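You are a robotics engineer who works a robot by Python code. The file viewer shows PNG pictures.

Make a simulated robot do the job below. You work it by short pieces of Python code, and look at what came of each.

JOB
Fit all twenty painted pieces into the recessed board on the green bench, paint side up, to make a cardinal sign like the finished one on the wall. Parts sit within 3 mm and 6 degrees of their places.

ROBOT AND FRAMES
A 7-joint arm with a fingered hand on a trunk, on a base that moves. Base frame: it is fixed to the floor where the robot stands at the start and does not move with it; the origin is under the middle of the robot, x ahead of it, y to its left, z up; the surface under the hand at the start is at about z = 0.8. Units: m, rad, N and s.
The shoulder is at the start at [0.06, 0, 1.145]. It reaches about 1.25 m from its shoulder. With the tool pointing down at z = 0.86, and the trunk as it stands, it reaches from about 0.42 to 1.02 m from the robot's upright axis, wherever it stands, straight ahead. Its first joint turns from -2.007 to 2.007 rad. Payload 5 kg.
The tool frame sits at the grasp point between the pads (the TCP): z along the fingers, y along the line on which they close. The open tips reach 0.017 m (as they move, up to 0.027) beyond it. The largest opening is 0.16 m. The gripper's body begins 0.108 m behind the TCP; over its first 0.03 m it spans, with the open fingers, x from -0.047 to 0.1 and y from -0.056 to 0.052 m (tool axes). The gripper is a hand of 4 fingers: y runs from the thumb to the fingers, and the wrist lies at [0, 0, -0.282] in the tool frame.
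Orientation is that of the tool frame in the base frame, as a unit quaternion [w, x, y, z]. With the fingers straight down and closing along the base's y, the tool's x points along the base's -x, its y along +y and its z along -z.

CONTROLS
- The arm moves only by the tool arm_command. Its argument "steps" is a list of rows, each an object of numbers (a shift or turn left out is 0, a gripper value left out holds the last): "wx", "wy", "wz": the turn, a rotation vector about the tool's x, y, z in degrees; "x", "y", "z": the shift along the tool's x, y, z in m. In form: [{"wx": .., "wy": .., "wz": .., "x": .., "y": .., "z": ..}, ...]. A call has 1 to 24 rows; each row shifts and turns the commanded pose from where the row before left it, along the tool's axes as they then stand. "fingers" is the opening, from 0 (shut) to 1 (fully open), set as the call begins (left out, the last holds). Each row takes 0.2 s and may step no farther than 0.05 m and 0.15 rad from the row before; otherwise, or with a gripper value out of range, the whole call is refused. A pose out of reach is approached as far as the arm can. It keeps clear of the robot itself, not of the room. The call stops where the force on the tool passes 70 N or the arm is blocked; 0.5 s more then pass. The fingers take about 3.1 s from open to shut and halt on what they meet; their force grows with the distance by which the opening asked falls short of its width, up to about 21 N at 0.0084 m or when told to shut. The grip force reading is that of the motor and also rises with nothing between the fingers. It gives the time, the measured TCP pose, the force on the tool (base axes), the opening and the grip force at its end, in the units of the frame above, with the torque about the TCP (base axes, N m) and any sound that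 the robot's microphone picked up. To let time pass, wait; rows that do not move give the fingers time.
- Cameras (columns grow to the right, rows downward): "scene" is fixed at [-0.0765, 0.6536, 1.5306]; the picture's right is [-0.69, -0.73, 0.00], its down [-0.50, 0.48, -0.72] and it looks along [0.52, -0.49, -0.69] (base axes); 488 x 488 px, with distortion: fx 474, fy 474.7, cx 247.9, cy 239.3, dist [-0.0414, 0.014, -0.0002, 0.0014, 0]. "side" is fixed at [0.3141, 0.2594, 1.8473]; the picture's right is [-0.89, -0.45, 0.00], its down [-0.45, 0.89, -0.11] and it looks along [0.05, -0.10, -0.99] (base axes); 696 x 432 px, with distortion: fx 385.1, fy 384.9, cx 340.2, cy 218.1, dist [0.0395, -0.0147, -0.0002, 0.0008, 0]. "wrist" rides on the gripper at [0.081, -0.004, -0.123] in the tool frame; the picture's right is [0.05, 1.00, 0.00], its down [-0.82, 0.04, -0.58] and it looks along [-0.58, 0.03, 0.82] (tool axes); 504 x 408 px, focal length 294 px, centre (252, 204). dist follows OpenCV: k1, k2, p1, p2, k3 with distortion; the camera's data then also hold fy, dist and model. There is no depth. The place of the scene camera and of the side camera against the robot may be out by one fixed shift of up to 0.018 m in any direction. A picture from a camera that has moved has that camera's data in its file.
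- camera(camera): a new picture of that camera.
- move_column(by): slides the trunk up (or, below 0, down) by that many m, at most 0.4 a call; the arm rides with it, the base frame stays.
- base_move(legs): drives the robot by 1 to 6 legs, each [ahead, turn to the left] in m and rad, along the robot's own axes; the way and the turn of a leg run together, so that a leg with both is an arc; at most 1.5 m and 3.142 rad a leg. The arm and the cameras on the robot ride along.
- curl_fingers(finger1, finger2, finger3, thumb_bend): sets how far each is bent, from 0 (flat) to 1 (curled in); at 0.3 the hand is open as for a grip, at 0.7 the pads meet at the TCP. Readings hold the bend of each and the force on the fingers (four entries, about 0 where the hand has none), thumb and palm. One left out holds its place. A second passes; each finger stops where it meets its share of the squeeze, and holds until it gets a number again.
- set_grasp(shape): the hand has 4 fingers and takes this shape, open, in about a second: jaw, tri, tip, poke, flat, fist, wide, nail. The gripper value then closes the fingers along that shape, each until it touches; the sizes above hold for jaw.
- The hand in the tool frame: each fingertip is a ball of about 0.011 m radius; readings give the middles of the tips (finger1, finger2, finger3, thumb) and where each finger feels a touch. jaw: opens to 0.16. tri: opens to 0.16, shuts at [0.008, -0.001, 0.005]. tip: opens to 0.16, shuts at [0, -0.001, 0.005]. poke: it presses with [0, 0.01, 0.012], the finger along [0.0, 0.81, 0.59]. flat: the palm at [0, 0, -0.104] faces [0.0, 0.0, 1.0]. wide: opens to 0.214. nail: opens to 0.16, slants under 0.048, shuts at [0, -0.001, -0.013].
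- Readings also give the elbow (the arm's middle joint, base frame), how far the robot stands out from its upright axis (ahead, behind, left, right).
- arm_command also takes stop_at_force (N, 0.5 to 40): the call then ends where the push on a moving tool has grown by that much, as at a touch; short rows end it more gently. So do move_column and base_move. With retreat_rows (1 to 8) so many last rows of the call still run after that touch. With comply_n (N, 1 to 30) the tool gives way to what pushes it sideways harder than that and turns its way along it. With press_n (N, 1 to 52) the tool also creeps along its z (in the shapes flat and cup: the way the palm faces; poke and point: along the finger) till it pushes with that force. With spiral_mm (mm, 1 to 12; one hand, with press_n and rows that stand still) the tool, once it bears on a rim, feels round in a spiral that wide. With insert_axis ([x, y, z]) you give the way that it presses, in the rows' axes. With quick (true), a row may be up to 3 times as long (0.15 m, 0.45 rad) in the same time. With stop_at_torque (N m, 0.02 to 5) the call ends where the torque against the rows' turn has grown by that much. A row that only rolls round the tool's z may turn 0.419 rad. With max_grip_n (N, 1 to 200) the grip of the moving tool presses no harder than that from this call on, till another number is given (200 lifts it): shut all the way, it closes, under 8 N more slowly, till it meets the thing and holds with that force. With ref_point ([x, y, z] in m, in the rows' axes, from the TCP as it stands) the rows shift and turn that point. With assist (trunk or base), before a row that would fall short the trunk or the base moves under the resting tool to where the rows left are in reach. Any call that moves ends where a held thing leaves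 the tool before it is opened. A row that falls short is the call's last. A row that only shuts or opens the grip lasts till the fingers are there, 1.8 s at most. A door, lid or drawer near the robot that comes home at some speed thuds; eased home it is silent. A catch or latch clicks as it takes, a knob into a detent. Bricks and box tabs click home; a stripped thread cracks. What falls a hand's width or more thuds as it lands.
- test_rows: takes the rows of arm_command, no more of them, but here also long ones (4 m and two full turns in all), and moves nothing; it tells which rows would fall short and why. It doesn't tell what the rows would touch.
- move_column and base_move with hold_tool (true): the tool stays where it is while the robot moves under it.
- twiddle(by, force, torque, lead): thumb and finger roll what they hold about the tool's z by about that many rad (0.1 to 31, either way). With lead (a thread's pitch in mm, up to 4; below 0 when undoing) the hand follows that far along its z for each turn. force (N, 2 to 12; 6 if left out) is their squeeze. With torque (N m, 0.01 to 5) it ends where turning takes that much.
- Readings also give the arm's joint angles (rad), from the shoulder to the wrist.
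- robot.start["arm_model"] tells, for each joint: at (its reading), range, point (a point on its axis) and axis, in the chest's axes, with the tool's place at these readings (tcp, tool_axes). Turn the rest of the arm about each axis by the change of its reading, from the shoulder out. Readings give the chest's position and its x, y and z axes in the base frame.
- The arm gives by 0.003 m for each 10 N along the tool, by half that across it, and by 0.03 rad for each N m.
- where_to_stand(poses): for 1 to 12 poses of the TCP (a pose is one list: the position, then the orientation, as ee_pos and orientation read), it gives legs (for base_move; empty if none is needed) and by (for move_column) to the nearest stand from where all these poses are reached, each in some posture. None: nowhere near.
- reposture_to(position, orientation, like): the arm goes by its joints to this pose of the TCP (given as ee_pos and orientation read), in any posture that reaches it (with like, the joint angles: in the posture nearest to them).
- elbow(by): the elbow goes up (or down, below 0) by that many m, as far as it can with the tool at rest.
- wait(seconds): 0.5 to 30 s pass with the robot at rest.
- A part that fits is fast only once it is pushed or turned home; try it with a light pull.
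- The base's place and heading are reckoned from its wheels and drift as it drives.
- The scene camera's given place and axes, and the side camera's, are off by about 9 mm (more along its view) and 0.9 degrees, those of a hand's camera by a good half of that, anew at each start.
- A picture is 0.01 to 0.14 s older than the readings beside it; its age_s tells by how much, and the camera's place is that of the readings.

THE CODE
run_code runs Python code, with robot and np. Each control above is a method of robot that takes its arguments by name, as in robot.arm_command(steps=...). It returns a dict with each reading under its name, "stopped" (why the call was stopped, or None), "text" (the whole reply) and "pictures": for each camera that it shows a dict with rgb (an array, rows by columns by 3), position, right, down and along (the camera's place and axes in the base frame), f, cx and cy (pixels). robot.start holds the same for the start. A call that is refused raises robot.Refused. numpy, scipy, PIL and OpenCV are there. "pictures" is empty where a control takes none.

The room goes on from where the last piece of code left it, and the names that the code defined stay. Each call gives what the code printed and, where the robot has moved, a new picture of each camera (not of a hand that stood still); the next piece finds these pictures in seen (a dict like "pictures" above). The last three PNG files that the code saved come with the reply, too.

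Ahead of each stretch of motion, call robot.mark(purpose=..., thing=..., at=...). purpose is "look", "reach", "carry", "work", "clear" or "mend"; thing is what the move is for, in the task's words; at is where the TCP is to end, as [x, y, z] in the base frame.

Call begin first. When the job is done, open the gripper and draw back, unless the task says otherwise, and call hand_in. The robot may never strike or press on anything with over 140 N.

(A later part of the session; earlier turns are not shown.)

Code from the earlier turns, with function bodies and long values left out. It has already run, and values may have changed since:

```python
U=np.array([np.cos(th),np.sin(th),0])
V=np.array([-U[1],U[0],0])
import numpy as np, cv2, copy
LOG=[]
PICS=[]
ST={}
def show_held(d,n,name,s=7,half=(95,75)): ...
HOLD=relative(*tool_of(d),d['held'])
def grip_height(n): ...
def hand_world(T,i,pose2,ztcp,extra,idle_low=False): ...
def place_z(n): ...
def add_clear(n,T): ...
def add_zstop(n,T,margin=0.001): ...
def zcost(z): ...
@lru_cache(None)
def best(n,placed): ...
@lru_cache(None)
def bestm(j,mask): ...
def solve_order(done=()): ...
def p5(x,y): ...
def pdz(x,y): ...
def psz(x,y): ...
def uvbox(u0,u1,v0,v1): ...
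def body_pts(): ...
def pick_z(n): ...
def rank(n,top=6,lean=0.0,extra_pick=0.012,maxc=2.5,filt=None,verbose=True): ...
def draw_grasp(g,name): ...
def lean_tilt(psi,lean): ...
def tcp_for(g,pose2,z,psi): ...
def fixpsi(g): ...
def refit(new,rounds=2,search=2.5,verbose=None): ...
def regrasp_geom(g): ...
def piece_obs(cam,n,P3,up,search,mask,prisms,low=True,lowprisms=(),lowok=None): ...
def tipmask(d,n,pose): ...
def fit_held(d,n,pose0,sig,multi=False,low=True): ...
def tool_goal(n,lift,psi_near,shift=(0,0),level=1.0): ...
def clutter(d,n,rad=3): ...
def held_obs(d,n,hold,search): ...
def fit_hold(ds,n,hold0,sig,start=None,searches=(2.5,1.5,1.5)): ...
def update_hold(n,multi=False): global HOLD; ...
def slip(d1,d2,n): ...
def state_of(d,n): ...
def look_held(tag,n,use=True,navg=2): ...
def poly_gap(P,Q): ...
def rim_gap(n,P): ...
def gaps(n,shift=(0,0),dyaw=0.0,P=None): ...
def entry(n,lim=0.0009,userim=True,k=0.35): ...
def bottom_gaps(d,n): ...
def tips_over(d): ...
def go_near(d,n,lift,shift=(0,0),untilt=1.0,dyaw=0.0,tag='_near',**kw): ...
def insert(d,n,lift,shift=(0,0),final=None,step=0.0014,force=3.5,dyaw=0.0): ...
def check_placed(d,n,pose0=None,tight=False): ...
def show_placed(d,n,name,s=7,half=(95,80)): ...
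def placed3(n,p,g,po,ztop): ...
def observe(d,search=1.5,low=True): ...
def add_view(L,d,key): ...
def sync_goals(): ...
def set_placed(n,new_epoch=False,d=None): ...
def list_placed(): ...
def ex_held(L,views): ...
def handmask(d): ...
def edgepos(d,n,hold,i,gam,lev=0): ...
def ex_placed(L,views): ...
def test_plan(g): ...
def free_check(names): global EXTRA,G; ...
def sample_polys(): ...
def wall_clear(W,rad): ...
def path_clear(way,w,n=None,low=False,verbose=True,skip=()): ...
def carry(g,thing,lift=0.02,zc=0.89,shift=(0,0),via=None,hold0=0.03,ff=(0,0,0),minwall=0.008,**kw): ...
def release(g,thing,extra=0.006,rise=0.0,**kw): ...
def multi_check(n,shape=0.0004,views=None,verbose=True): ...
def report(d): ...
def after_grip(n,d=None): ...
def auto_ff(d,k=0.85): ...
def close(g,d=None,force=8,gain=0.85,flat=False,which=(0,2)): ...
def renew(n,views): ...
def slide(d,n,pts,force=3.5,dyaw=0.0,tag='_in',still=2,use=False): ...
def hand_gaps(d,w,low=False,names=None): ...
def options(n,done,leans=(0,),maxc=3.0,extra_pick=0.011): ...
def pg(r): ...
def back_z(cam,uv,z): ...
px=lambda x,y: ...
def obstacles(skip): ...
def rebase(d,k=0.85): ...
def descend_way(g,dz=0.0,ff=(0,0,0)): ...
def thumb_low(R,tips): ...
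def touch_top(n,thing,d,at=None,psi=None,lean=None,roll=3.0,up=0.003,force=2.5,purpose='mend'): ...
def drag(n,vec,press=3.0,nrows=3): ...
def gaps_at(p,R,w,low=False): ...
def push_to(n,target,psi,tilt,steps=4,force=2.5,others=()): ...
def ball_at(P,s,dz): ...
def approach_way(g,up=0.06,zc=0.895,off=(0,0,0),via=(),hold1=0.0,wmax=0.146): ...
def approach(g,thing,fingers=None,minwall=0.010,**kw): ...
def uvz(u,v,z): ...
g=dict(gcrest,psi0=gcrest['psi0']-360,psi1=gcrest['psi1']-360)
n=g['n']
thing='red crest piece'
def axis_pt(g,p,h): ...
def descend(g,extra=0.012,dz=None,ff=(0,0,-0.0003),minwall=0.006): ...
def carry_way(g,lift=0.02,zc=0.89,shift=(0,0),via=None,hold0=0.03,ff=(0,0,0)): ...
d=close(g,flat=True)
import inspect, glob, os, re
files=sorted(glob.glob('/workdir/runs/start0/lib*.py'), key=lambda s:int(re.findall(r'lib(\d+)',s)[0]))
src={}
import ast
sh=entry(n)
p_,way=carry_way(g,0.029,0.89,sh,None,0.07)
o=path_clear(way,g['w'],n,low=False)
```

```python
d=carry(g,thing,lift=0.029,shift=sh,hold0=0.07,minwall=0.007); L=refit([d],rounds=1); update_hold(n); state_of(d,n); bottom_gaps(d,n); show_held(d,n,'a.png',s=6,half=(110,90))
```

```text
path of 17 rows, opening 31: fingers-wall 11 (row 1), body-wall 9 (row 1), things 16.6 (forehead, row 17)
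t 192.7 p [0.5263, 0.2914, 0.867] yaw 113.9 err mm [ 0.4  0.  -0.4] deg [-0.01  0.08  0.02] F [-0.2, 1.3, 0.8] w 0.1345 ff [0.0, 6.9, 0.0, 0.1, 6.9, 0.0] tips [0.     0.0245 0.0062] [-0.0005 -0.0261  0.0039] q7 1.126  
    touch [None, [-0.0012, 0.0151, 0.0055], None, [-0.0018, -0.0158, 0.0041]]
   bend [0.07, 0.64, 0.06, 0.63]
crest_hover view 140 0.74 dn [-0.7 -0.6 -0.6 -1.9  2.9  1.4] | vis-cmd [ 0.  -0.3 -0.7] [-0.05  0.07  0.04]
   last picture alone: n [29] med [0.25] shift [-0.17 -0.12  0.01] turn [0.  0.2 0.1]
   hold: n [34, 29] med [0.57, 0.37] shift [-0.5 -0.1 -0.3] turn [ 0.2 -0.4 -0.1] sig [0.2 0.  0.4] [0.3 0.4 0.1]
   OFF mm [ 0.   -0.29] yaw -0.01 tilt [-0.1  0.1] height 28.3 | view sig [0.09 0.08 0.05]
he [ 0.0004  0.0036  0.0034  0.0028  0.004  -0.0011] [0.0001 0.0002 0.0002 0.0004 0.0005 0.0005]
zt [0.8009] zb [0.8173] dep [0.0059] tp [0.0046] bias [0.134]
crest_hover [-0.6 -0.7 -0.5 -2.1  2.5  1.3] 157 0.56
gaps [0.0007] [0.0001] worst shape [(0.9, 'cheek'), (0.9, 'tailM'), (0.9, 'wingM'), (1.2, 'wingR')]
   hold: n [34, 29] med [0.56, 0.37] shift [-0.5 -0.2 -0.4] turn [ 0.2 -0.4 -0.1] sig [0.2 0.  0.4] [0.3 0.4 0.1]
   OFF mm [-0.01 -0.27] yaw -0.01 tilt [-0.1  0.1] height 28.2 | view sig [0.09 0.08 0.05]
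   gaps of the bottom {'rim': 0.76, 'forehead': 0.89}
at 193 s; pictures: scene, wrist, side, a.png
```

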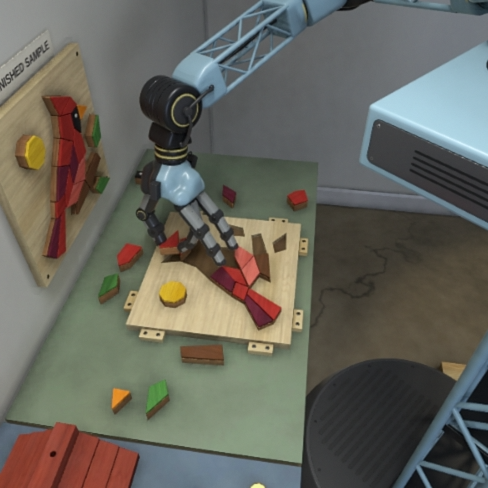

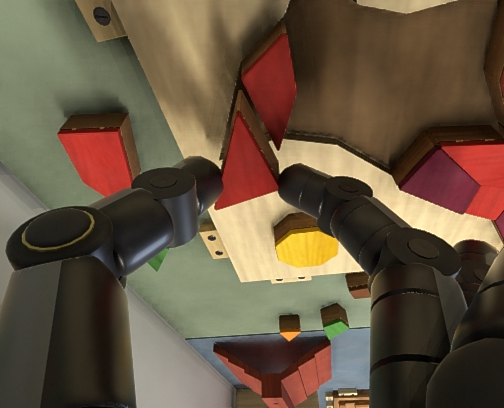

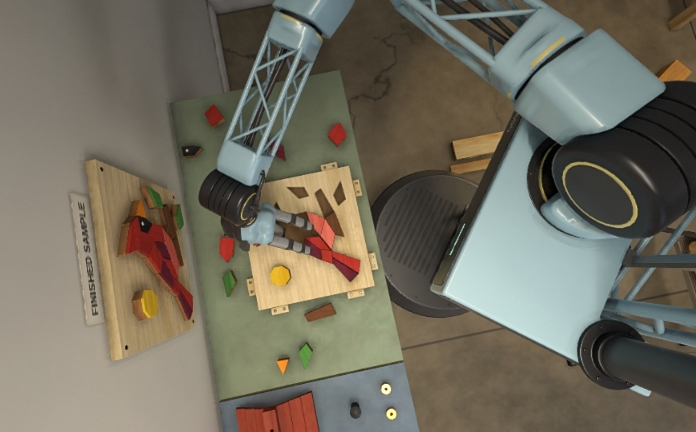

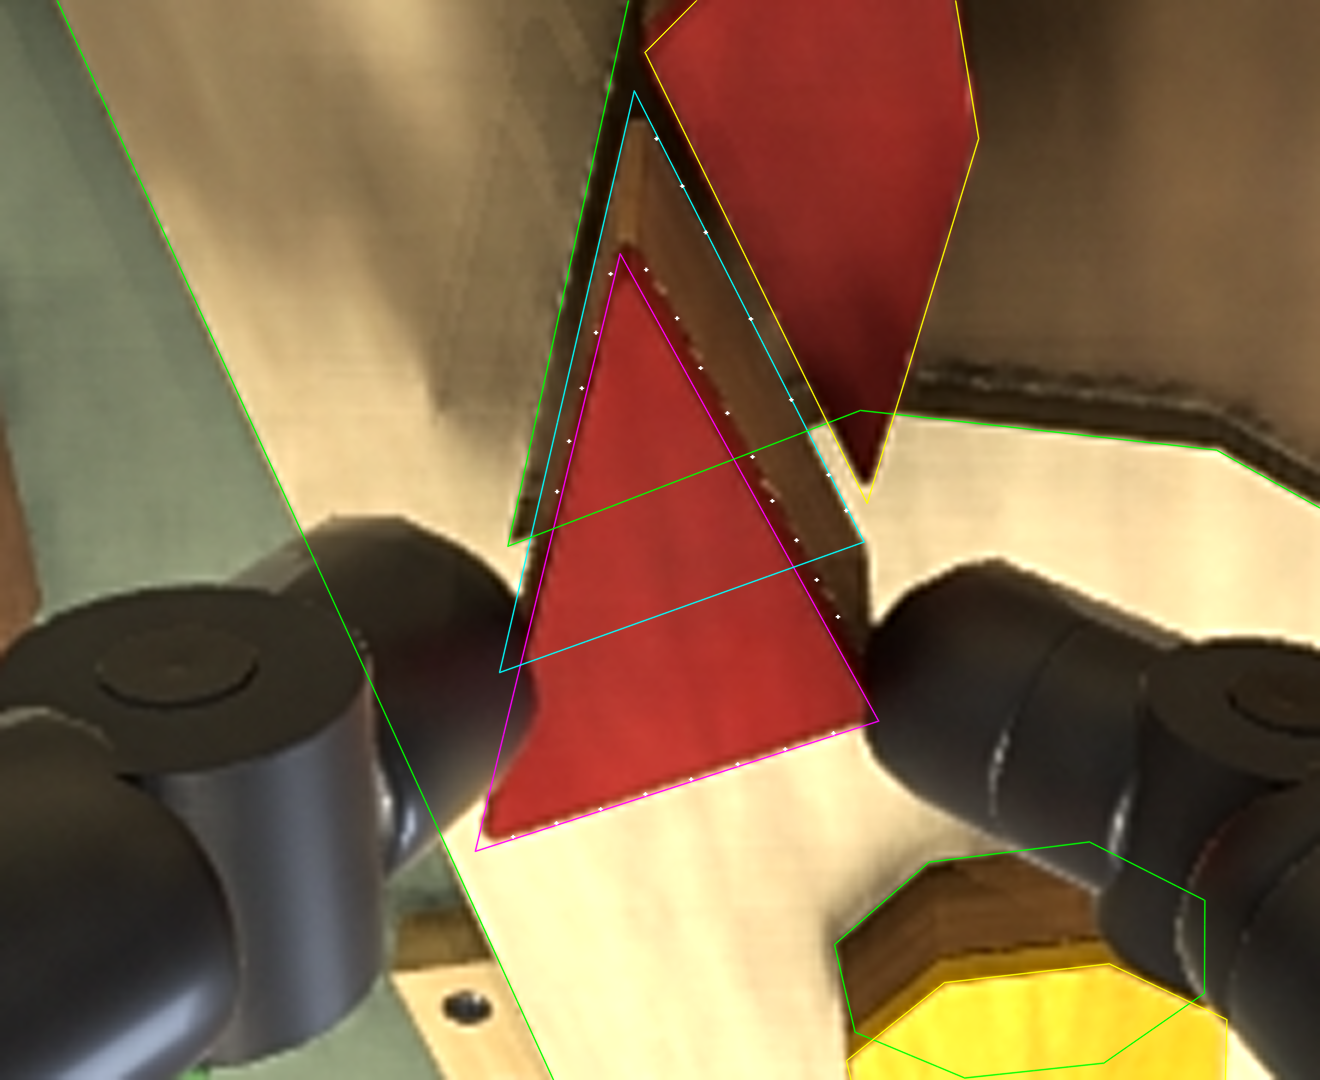

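```python
d=go_near(d,n,0.008,sh,untilt=0.5,stop_at_force=4); show_held(d,n,'a.png',s=6,half=(110,90)); print(ST['r'].get('mean force'))
```

```text
t 194.2 p [0.5262, 0.2914, 0.8456] yaw 113.9 err mm [ 0.4 -0.2 -1.5] deg [-0.05  0.13  0.01] F [-0.5, 0.3, 0.0] w 0.1345 ff [0.0, 7.0, 0.0, 0.0, 6.8, 0.0] tips [0.     0.0245 0.0062] [-0.0005 -0.0261  0.0039] q7 1.119  
    touch [None, [-0.0012, 0.0147, 0.0062], None, [-0.0022, -0.0155, 0.0042]]
crest_near view 104 0.53 dn [ 0.9 -0.5  1.1 -2.3  0.3 -1.5] | vis-cmd [ 0.9  0.  -1.7] [-0.   -0.03 -0.01]
   last picture alone: n [24] med [0.39] shift [-0.28 -0.15  0.07] turn [0.1 0.3 0.1]
   hold: n [34, 29, 24] med [0.69, 0.3, 0.67] shift [-0.6 -0.2 -0.4] turn [ 0.2 -0.2 -0.1] sig [0.1 0.  0.4] [0.3 0.4 0.1]
   OFF mm [1.06 0.31] yaw -0.05 tilt [-0.2 -0.2] height 7.2 | view sig [0.09 0.06 0.04]
   gaps of the bottom {'rim': -0.41, 'forehead': 2.01}
   tips over the board (finger, thumb) [10.2, 10.7]
None
at 194 s; pictures: scene, wrist, side, a.png
```

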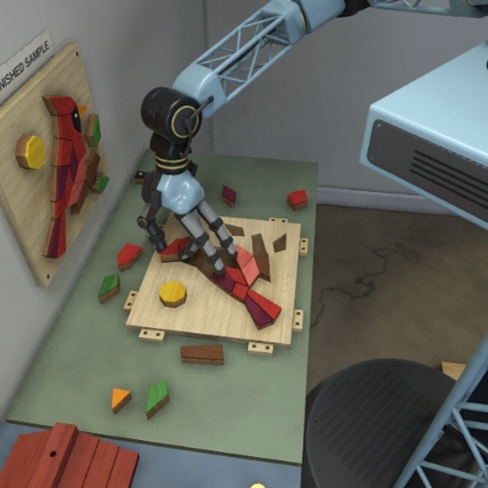

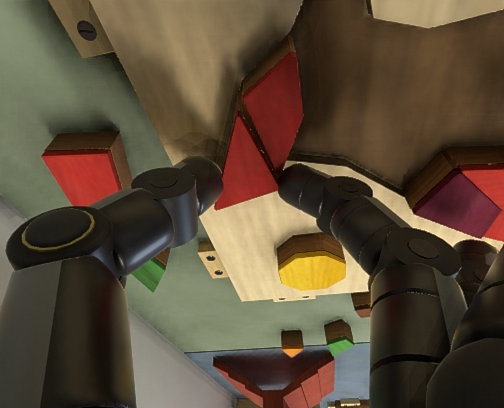

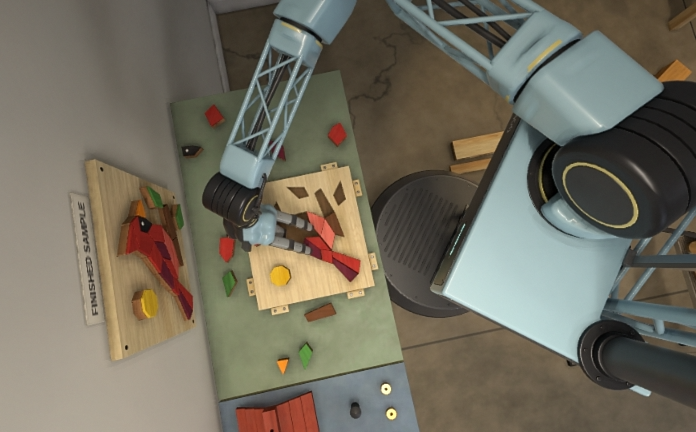

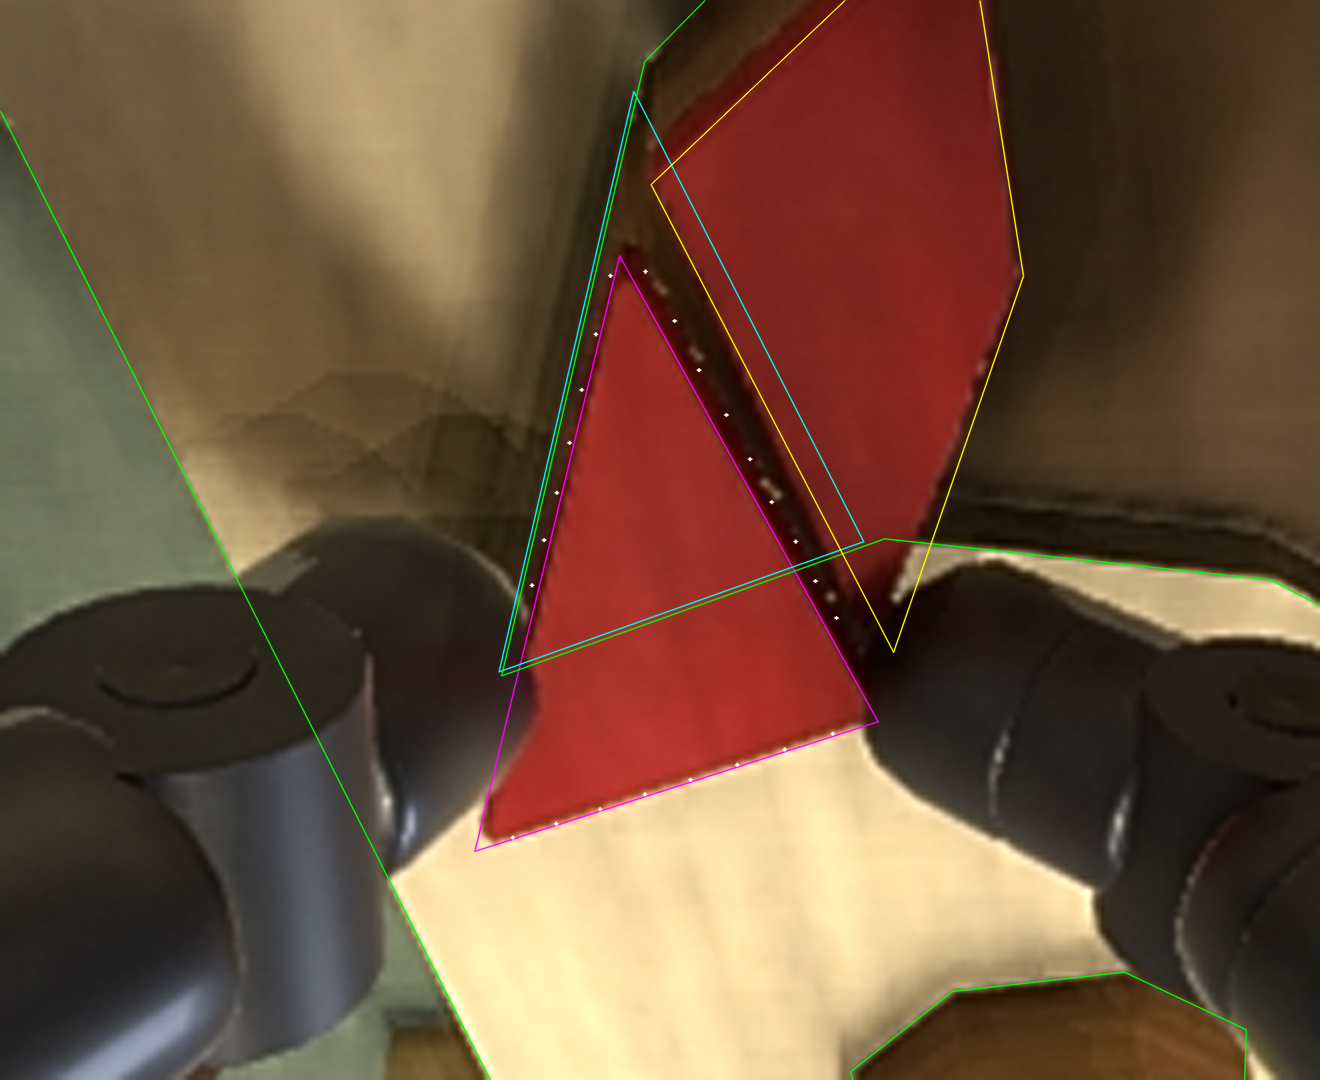

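```python
d=slide(d,n,[(0,0,7.2),(0,0,5.0),(0,0,2.5),(0,0,0.6)],force=3.5,still=2); show_held(d,n,'a.png',s=6,half=(110,90))
```

```text
t 195.8 p [0.526, 0.2908, 0.8387] yaw 113.9 err mm [ 1.2 -0.5 -1.9] deg [-0.05  0.13 -0.04] F [-0.1, -0.1, -0.1] w 0.1345 ff [0.0, 7.0, 0.0, 0.0, 6.9, 0.0] tips [0.     0.0245 0.0062] [-0.0005 -0.0261  0.0039] q7 1.121  
    touch [None, [-0.0011, 0.0148, 0.0053], None, [-0.0023, -0.0157, 0.0037]]
   mean force [0.12, 0.3, -0.13]
crest_in view 93 0.59 dn [ 0.2  0.1  0.  -0.5  0.  -1.9] | vis-cmd [ 0.2 -0.2 -0.9] [-0.02 -0.05 -0.05]
   last picture alone: n [15] med [0.16] shift [-0.02 -0.07 -0.  ] turn [ 0.1 -0.2  0.2]
   OFF mm [-0.66 -0.26] yaw -0.05 tilt [-0.2 -0.2] height 1.4 | view sig [0.09 0.06 0.04]
   gaps of the bottom {'rim': 0.37, 'forehead': 0.51}
   tips over the board (finger, thumb) [4.4, 4.9]
at 196 s; pictures: scene, wrist, side, a.png
```

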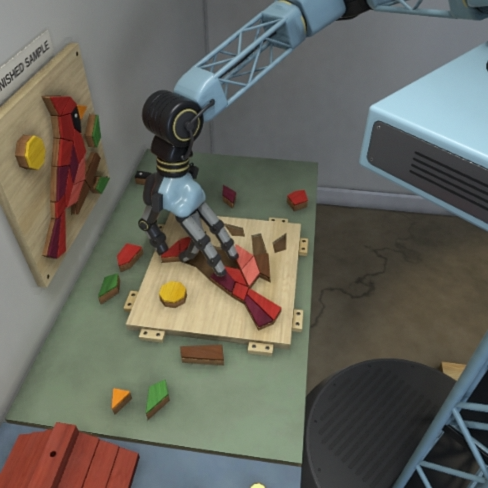

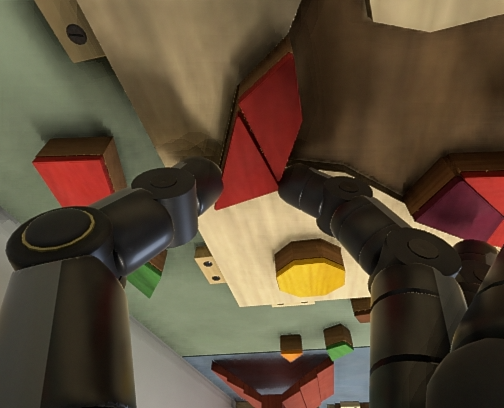

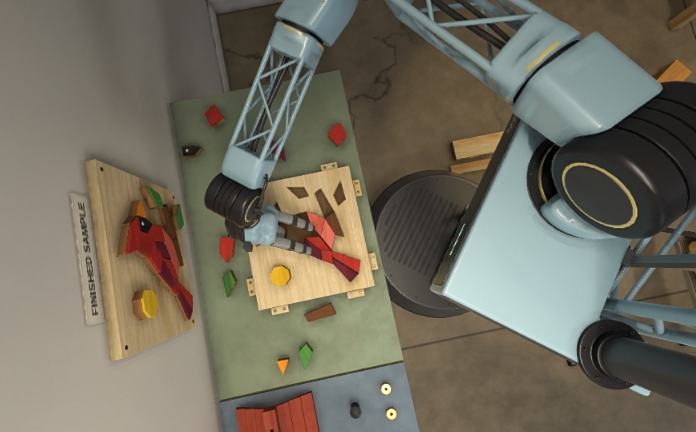

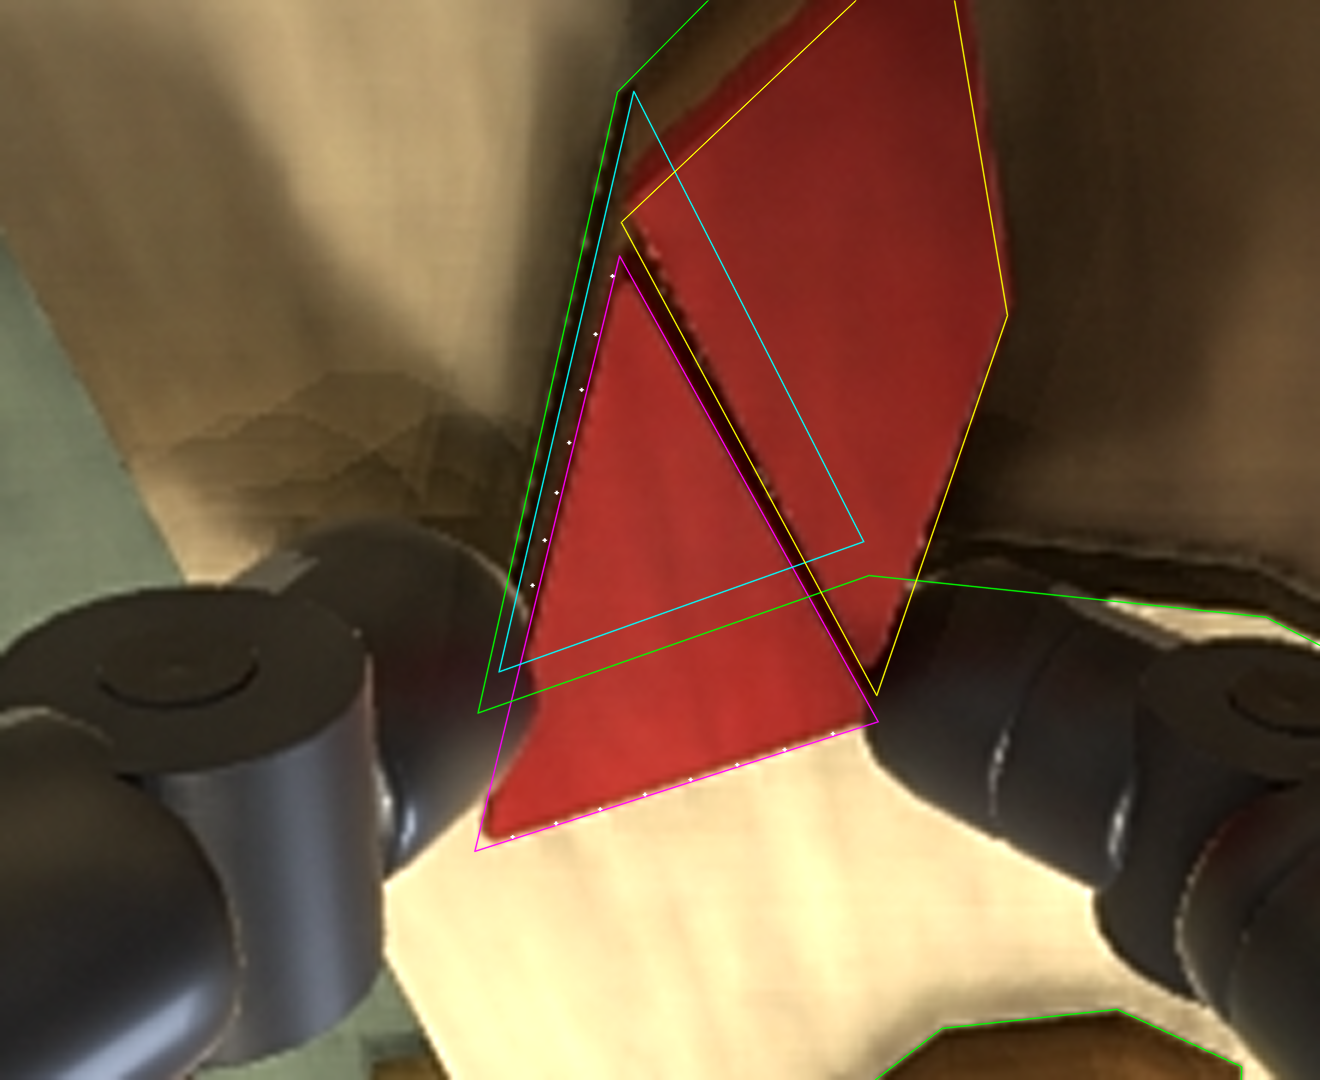

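```python
for tag,r_,_,_ in LOG:
    if any(k in tag for k in (' open',' flat',' close',' down')): print(tag,r_['shape'],r_['bend'],np.round(r_['fingertips'][0],3),np.round(r_['fingertips'][2],3),r_['finger forces'])
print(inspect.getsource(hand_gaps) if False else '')
try: print(hand_gaps(d,g['w']+0.005))
except Exception as e: print(e)
```

```text
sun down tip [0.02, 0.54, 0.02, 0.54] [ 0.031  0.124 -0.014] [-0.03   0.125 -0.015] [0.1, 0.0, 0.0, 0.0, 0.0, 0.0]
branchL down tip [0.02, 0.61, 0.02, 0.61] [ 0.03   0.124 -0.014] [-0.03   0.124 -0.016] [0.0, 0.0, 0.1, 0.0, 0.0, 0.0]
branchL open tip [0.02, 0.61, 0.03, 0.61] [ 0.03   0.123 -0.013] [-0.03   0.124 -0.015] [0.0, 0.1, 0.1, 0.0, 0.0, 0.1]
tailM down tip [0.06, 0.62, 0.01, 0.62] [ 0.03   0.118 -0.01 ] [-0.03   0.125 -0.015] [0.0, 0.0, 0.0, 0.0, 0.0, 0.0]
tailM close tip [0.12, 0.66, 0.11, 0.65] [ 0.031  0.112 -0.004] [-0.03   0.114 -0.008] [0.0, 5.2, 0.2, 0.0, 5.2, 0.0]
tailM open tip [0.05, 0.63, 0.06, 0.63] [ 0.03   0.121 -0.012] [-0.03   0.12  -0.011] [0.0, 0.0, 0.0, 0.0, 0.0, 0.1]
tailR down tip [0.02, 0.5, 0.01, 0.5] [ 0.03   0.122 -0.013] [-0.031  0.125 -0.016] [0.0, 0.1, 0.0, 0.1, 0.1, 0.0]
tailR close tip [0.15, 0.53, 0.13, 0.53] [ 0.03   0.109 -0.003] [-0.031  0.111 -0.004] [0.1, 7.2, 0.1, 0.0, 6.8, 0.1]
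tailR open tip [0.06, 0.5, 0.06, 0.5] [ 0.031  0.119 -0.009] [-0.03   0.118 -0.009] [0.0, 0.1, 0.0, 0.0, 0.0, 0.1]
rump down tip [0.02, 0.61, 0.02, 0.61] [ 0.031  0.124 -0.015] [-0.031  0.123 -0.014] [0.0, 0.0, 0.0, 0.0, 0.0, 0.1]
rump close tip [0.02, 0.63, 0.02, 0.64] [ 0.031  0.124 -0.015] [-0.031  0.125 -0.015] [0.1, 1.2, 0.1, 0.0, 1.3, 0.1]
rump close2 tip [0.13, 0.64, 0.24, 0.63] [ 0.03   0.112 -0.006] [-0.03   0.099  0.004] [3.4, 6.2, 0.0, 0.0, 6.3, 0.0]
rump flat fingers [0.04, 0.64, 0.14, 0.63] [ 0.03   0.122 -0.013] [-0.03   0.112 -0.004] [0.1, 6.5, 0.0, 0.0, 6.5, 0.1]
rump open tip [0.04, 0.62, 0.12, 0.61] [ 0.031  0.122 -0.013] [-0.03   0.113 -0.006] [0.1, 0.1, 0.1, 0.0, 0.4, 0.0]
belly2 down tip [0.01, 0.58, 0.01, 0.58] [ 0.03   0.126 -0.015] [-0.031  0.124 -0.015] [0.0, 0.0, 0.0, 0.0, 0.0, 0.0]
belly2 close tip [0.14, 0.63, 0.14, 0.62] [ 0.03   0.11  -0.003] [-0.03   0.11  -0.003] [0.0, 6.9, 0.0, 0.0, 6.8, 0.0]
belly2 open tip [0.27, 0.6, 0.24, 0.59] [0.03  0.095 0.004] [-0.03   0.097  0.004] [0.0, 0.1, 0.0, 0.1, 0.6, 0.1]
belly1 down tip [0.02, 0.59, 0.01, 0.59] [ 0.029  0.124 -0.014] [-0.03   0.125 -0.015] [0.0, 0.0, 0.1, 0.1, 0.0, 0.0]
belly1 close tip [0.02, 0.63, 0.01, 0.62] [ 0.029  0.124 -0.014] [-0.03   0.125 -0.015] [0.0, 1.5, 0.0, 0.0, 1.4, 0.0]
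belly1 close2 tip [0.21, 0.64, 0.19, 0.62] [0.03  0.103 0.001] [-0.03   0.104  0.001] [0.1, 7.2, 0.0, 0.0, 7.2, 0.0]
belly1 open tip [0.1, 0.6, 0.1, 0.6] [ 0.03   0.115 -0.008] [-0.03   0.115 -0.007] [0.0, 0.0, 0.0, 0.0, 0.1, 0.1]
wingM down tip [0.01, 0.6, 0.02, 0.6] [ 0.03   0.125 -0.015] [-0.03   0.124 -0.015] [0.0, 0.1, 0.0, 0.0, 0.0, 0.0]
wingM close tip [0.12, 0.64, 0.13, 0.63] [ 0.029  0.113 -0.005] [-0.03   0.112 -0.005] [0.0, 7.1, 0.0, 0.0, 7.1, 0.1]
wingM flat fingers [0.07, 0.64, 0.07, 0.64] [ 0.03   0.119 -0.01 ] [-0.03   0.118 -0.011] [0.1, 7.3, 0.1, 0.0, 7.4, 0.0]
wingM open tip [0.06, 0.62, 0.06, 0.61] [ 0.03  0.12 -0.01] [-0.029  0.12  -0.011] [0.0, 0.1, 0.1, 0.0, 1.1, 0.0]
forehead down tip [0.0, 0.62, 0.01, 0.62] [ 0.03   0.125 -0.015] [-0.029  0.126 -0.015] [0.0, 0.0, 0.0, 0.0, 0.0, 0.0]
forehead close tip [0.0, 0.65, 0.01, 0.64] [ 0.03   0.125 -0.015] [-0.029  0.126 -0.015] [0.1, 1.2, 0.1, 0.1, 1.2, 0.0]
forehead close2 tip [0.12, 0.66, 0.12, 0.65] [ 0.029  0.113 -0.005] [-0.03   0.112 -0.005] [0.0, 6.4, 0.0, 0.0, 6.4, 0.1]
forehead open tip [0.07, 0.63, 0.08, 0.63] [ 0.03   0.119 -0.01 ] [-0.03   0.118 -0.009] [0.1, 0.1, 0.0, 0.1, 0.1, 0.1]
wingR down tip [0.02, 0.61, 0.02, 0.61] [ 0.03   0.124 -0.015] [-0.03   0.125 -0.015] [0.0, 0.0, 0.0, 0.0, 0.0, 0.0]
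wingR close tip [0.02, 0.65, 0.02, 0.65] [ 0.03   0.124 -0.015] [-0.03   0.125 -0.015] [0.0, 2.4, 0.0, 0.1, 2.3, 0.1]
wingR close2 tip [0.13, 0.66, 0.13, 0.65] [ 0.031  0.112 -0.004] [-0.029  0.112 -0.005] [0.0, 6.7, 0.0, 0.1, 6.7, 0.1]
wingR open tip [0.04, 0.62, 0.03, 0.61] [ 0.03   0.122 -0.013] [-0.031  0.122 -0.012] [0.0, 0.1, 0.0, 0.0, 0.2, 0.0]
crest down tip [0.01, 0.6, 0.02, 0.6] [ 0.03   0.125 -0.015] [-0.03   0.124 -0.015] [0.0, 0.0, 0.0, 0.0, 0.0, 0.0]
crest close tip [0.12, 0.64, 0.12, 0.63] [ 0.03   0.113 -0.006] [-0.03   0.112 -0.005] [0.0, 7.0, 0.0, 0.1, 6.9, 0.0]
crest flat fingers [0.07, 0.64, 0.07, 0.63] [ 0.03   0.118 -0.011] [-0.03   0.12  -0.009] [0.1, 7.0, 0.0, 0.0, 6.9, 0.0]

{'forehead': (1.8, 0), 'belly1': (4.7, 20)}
at 196 s; pictures: none, as the robot has not moved
```

```python
d=release(g,thing,extra=0.005); show_placed(d,n,'a.png',s=6,half=(110,90)); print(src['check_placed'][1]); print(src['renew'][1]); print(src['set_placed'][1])
```

```text
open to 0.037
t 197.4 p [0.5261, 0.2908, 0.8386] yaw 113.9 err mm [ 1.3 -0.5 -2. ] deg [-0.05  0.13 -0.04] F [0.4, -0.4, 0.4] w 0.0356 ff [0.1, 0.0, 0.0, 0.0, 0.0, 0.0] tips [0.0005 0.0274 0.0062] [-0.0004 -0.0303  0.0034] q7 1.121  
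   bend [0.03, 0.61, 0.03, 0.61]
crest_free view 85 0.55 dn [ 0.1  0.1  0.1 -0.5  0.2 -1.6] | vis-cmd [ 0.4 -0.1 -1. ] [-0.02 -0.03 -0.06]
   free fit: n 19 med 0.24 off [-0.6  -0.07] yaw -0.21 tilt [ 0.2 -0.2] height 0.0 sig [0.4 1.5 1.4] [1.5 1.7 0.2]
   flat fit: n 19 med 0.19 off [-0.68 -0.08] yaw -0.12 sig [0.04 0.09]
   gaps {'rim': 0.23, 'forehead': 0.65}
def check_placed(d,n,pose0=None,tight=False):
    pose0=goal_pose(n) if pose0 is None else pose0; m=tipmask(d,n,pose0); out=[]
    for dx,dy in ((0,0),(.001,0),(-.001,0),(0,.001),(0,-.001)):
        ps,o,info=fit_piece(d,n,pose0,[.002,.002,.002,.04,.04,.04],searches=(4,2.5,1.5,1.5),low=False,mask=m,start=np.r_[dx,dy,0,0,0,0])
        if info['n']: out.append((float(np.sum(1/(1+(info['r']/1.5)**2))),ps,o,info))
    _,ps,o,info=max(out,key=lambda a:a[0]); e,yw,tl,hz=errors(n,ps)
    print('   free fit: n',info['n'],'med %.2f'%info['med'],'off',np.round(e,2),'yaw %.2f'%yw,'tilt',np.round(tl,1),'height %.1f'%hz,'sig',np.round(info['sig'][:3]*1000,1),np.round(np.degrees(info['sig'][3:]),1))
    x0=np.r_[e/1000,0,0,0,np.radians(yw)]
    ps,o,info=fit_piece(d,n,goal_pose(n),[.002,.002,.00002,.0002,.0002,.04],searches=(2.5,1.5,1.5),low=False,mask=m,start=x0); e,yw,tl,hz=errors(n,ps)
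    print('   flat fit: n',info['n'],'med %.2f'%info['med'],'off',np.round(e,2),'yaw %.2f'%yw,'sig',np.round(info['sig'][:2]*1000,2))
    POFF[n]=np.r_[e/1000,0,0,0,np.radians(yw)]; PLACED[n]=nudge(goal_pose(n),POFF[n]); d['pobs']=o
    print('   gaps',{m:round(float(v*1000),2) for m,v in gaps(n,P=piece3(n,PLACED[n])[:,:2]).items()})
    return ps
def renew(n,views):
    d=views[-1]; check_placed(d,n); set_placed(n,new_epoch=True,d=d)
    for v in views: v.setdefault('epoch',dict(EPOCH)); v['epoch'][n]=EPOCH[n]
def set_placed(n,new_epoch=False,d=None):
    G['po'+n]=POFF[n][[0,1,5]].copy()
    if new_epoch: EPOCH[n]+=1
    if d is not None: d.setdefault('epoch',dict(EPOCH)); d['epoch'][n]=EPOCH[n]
at 197 s; pictures: scene, wrist, side, a.png
```

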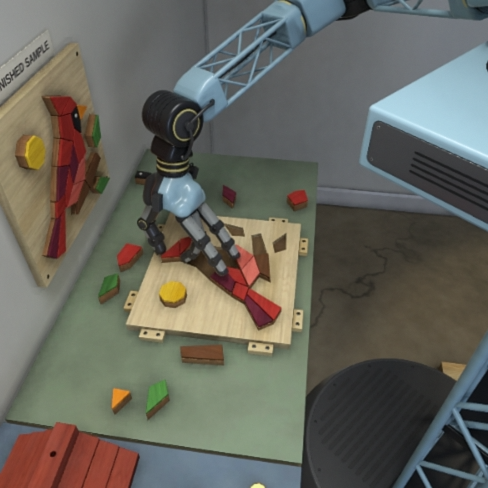

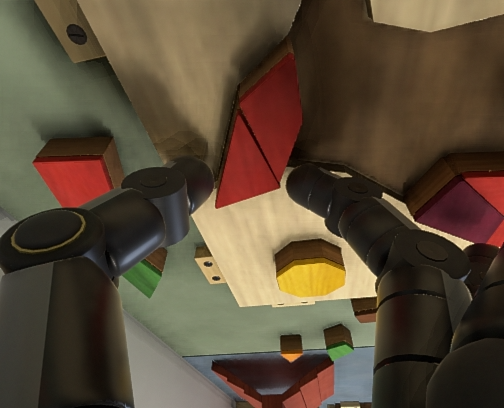

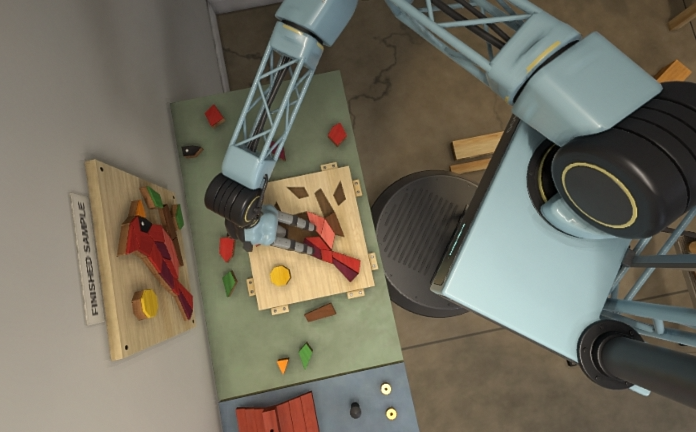

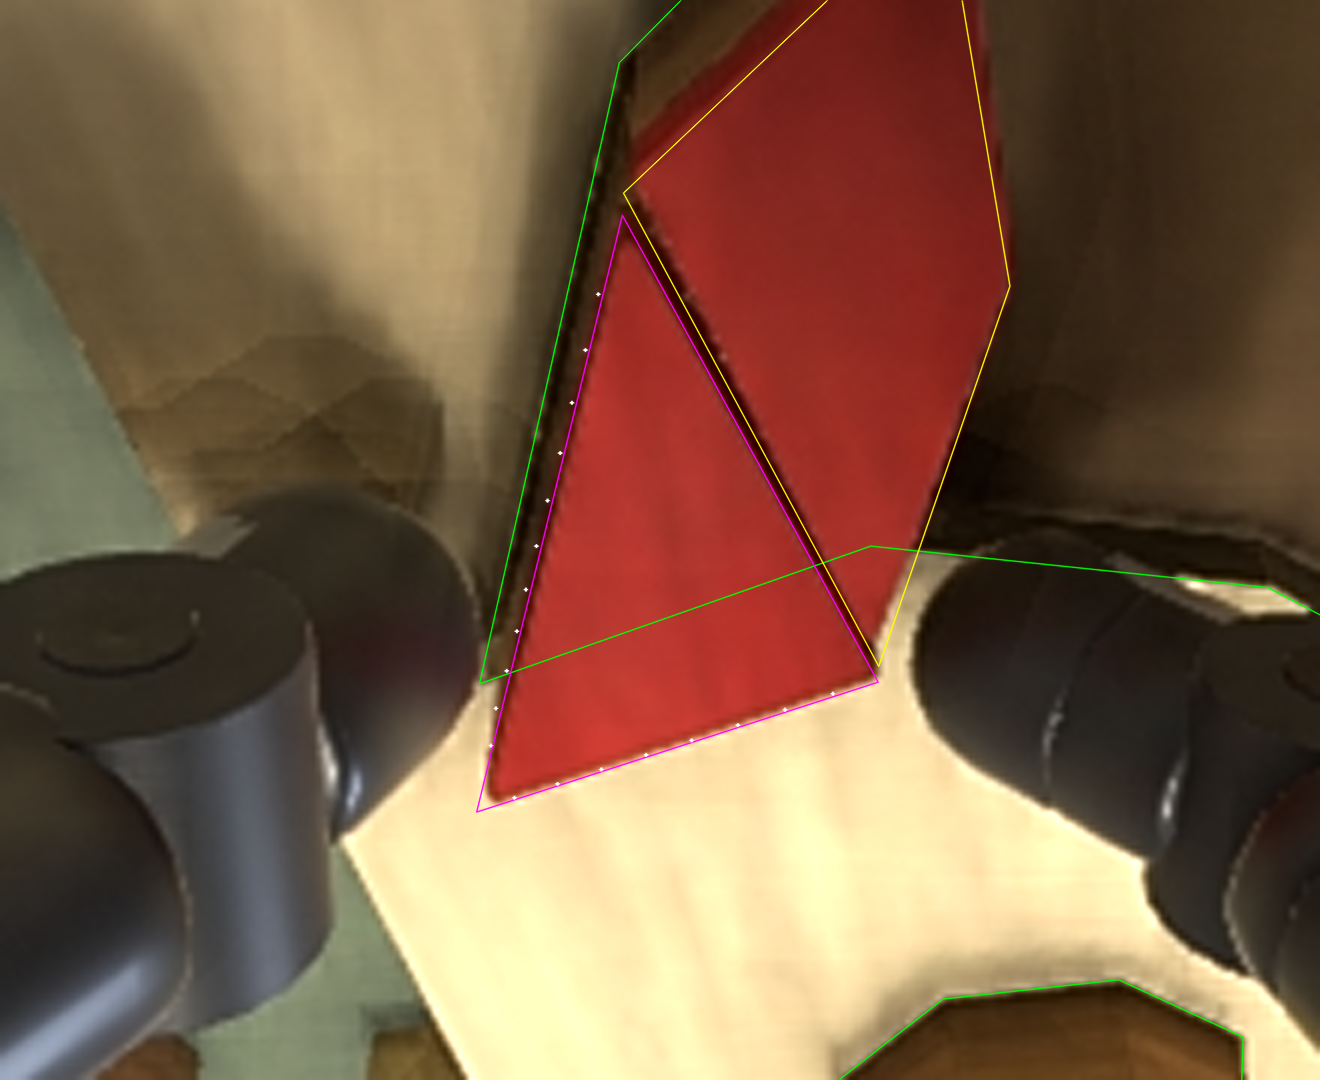

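```python
renew('forehead',[v for v in PICS if v['tag'] in ('crest_in','crest_free')]); L=refit([d],rounds=2); list_placed()
keep,al=options('breast',[],leans=(-20,-14,-8,0,8,14,20),maxc=4.0)
for r in keep: pg(r)
print()
for r in al[:25]: pg(r)
draw_grasp(keep[0],'a.png')
```

```text
free fit: n 31 med 0.36 off [ 0.61 -1.26] yaw -1.44 tilt [-0.8 -0.9] height 0.6 sig [0.1 0.1 0.2] [0.7 0.7 0.1]
   flat fit: n 24 med 0.49 off [ 0.05 -0.67] yaw -1.62 sig [0.03 0.05]
   gaps {'rim': 0.43, 'crest': 0.55}
he [ 0.0004  0.0036  0.0035  0.0028  0.0041 -0.0011] [0.0001 0.0002 0.0002 0.0004 0.0005 0.0005]
zt [0.8009] zb [0.8173] dep [0.006] tp [0.0046] bias [0.1292]
crest_free [-0.1  0.1  0.1 -0.5  0.8 -0.9] 117 0.39
gaps [0.0007] [0.0001] worst shape [(0.9, 'cheek'), (0.9, 'tailM'), (0.9, 'wingM'), (1.2, 'wingR')]
   belly2 [-0.33 -0.1 ] -0.03 {'rim': 0.4, 'branchL': 1.0, 'tailR': 2.4, 'rump': 1.9, 'belly1': 0.5, 'wingR': 2.9}
   branchL [-0.69  0.37] 0.15 {'rim': 0.3, 'belly2': 1.0, 'belly1': 1.0}
   rump [-0.18 -0.25] -0.26 {'rim': 0.7, 'tailM': 0.8, 'tailR': 1.4, 'belly2': 1.9, 'wingM': 1.7, 'wingR': -0.6}
   wingR [0.01 1.62] -0.39 {'rim': 2.7, 'tailR': 3.5, 'rump': -0.6, 'belly2': 2.9, 'belly1': 3.5, 'wingM': -0.2}
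   forehead [ 0.15 -0.62] -1.62 {'rim': 0.4, 'crest': 0.5}
   crest [-0.59 -0.1 ] -0.24 {'rim': 0.3, 'forehead': 0.5}
   belly1 [-1.09 -0.27] -0.1 {'rim': 0.4, 'branchL': 1.0, 'belly2': 0.5, 'wingR': 3.5}
   tailR [-0.18 -0.39] -0.04 {'rim': 0.4, 'tailM': 2.5, 'rump': 1.4, 'belly2': 2.4, 'wingR': 3.5}
   wingM [-0.1   0.23] 0.18 {'rim': 0.4, 'rump': 1.7, 'wingR': -0.2}
   tailM [0.03 0.72] 0.02 {'rim': 0.1, 'tailR': 2.5, 'rump': 0.8}
   sun [-0.03  0.15] -0.12 {'rim': 0.6}
   7.70 psi -255 -> 30 lean -14 a 17 com 0 w 34.8 vd 15 19 zs 0.0 {'pick_wall': 4, 'pick': 5, 'pick_hi': 2, 'pick_lo': -13, 'place_wall': 225, 'place_hi': 10, 'place_lo': -8}
   32.05 psi -75 -> -150 lean 20 a 17 com 0 w 34.8 vd 19 15 zs 0.0 {'pick_wall': -49, 'pick': 7, 'pick_hi': 108, 'pick_lo': 94, 'place_wall': 217, 'place_hi': 11, 'place_lo': 37}

   7.70 psi -255 -> 30 lean -14 a 17 com 0 w 34.8 vd 15 19 zs 0.0 {'pick_wall': 4, 'pick': 5, 'pick_hi': 2, 'pick_lo': -13, 'place_wall': 225, 'place_hi': 10, 'place_lo': -8}
   9.43 psi -249 -> 36 lean -8 a 7 com 0 w 34.2 vd 18 16 zs 0.0 {'pick_wall': -1, 'pick': 4, 'pick_hi': 2, 'pick_lo': -17, 'place_wall': 235, 'place_hi': 10, 'place_lo': -15}
   10.91 psi -246 -> 39 lean -8 a 3 com 0 w 34.1 vd 19 15 zs 0.0 {'pick_wall': -1, 'pick': 4, 'pick_hi': 1, 'pick_lo': -22, 'place_wall': 241, 'place_hi': 7, 'place_lo': -15}
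   11.39 psi -249 -> 36 lean -14 a 7 com 0 w 34.2 vd 18 16 zs 0.0 {'pick_wall': 2, 'pick': 4, 'pick_hi': 0, 'pick_lo': -17, 'place_wall': 237, 'place_hi': 8, 'place_lo': -16}
   11.62 psi -246 -> 39 lean 0 a 3 com 0 w 34.1 vd 19 15 zs 0.0 {'pick_wall': -6, 'pick': 4, 'pick_hi': 3, 'pick_lo': -22, 'place_wall': 218, 'place_hi': 11, 'place_lo': -10}
   11.80 psi -255 -> 30 lean -8 a 17 com 0 w 34.8 vd 15 19 zs 0.0 {'pick_wall': 0, 'pick': 5, 'pick_hi': 0, 'pick_lo': -11, 'place_wall': 222, 'place_hi': 7, 'place_lo': -9}
   12.19 psi -255 -> 30 lean -20 a 17 com 0 w 34.8 vd 15 19 zs 0.0 {'pick_wall': 3, 'pick': 4, 'pick_hi': -1, 'pick_lo': -16, 'place_wall': 227, 'place_hi': 11, 'place_lo': -8}
   13.25 psi -246 -> 39 lean -14 a 3 com 0 w 34.1 vd 19 15 zs 0.0 {'pick_wall': 1, 'pick': 4, 'pick_hi': -1, 'pick_lo': -22, 'place_wall': 244, 'place_hi': 4, 'place_lo': -18}
   14.71 psi -240 -> 45 lean 8 a 12 com 1 w 34.4 vd 22 12 zs 0.0 {'pick_wall': -7, 'pick': 3, 'pick_hi': 1, 'pick_lo': -20, 'place_wall': 165, 'place_hi': 12, 'place_lo': -6}
   14.82 psi -249 -> 36 lean -20 a 7 com 0 w 34.2 vd 18 16 zs 0.0 {'pick_wall': 3, 'pick': 3, 'pick_hi': -4, 'pick_lo': -19, 'place_wall': 240, 'place_hi': 5, 'place_lo': -16}
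   15.04 psi -249 -> 36 lean 0 a 7 com 0 w 34.2 vd 18 16 zs 0.0 {'pick_wall': -7, 'pick': 5, 'pick_hi': 0, 'pick_lo': -17, 'place_wall': 218, 'place_hi': 7, 'place_lo': -10}
   16.47 psi -246 -> 39 lean 8 a 3 com 0 w 34.1 vd 19 15 zs 0.0 {'pick_wall': -12, 'pick': 4, 'pick_hi': 1, 'pick_lo': -20, 'place_wall': 165, 'place_hi': 6, 'place_lo': -6}
   17.06 psi -240 -> 45 lean 0 a 12 com 1 w 34.4 vd 22 12 zs 0.0 {'pick_wall': -6, 'pick': 3, 'pick_hi': -1, 'pick_lo': -20, 'place_wall': 218, 'place_hi': 8, 'place_lo': -10}
   18.04 psi -246 -> 39 lean -20 a 3 com 0 w 34.1 vd 19 15 zs 0.0 {'pick_wall': 3, 'pick': 3, 'pick_hi': -5, 'pick_lo': -21, 'place_wall': 247, 'place_hi': 1, 'place_lo': -20}
   18.70 psi -240 -> 45 lean -8 a 12 com 1 w 34.4 vd 22 12 zs 0.0 {'pick_wall': -3, 'pick': 3, 'pick_hi': -4, 'pick_lo': -20, 'place_wall': 243, 'place_hi': 4, 'place_lo': -13}
   19.23 psi -255 -> 30 lean 0 a 17 com 0 w 34.8 vd 15 19 zs 0.0 {'pick_wall': -9, 'pick': 5, 'pick_hi': -2, 'pick_lo': -7, 'place_wall': 218, 'place_hi': 3, 'place_lo': -9}
   19.23 psi -240 -> 45 lean 14 a 12 com 1 w 34.4 vd 22 12 zs 0.0 {'pick_wall': -19, 'pick': 3, 'pick_hi': 4, 'pick_lo': -16, 'place_wall': 126, 'place_hi': 15, 'place_lo': -3}
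   19.30 psi -240 -> 45 lean -14 a 12 com 1 w 34.4 vd 22 12 zs 0.0 {'pick_wall': -2, 'pick': 3, 'pick_hi': -4, 'pick_lo': -20, 'place_wall': 255, 'place_hi': 2, 'place_lo': -13}
   19.46 psi -234 -> 51 lean 14 a 22 com 0 w 35.3 vd 22 9 zs 0.0 {'pick_wall': -10, 'pick': 3, 'pick_hi': 1, 'pick_lo': -14, 'place_wall': 127, 'place_hi': 15, 'place_lo': -2}
   20.11 psi -234 -> 51 lean 8 a 22 com 0 w 35.3 vd 22 9 zs 0.0 {'pick_wall': -6, 'pick': 3, 'pick_hi': -1, 'pick_lo': -14, 'place_wall': 166, 'place_hi': 14, 'place_lo': -6}
   20.97 psi -234 -> 51 lean 20 a 22 com 0 w 35.3 vd 22 9 zs 0.0 {'pick_wall': -12, 'pick': 2, 'pick_hi': 0, 'pick_lo': -16, 'place_wall': 90, 'place_hi': 11, 'place_lo': 0}
   22.33 psi -249 -> 36 lean 8 a 7 com 0 w 34.2 vd 18 16 zs 0.0 {'pick_wall': -14, 'pick': 5, 'pick_hi': -2, 'pick_lo': -17, 'place_wall': 165, 'place_hi': 2, 'place_lo': -6}
   23.53 psi -240 -> 45 lean -20 a 12 com 1 w 34.4 vd 22 12 zs 0.0 {'pick_wall': 0, 'pick': 3, 'pick_hi': -5, 'pick_lo': -20, 'place_wall': 260, 'place_hi': -1, 'place_lo': -14}
   23.71 psi -234 -> 51 lean 0 a 22 com 0 w 35.3 vd 22 9 zs 0.0 {'pick_wall': -6, 'pick': 3, 'pick_hi': -5, 'pick_lo': -14, 'place_wall': 219, 'place_hi': 10, 'place_lo': -10}
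   24.07 psi -240 -> 45 lean 20 a 12 com 1 w 34.4 vd 22 12 zs 0.0 {'pick_wall': -24, 'pick': 3, 'pick_hi': 0, 'pick_lo': -16, 'place_wall': 87, 'place_hi': 11, 'place_lo': 0}
at 197 s; pictures: a.png
```

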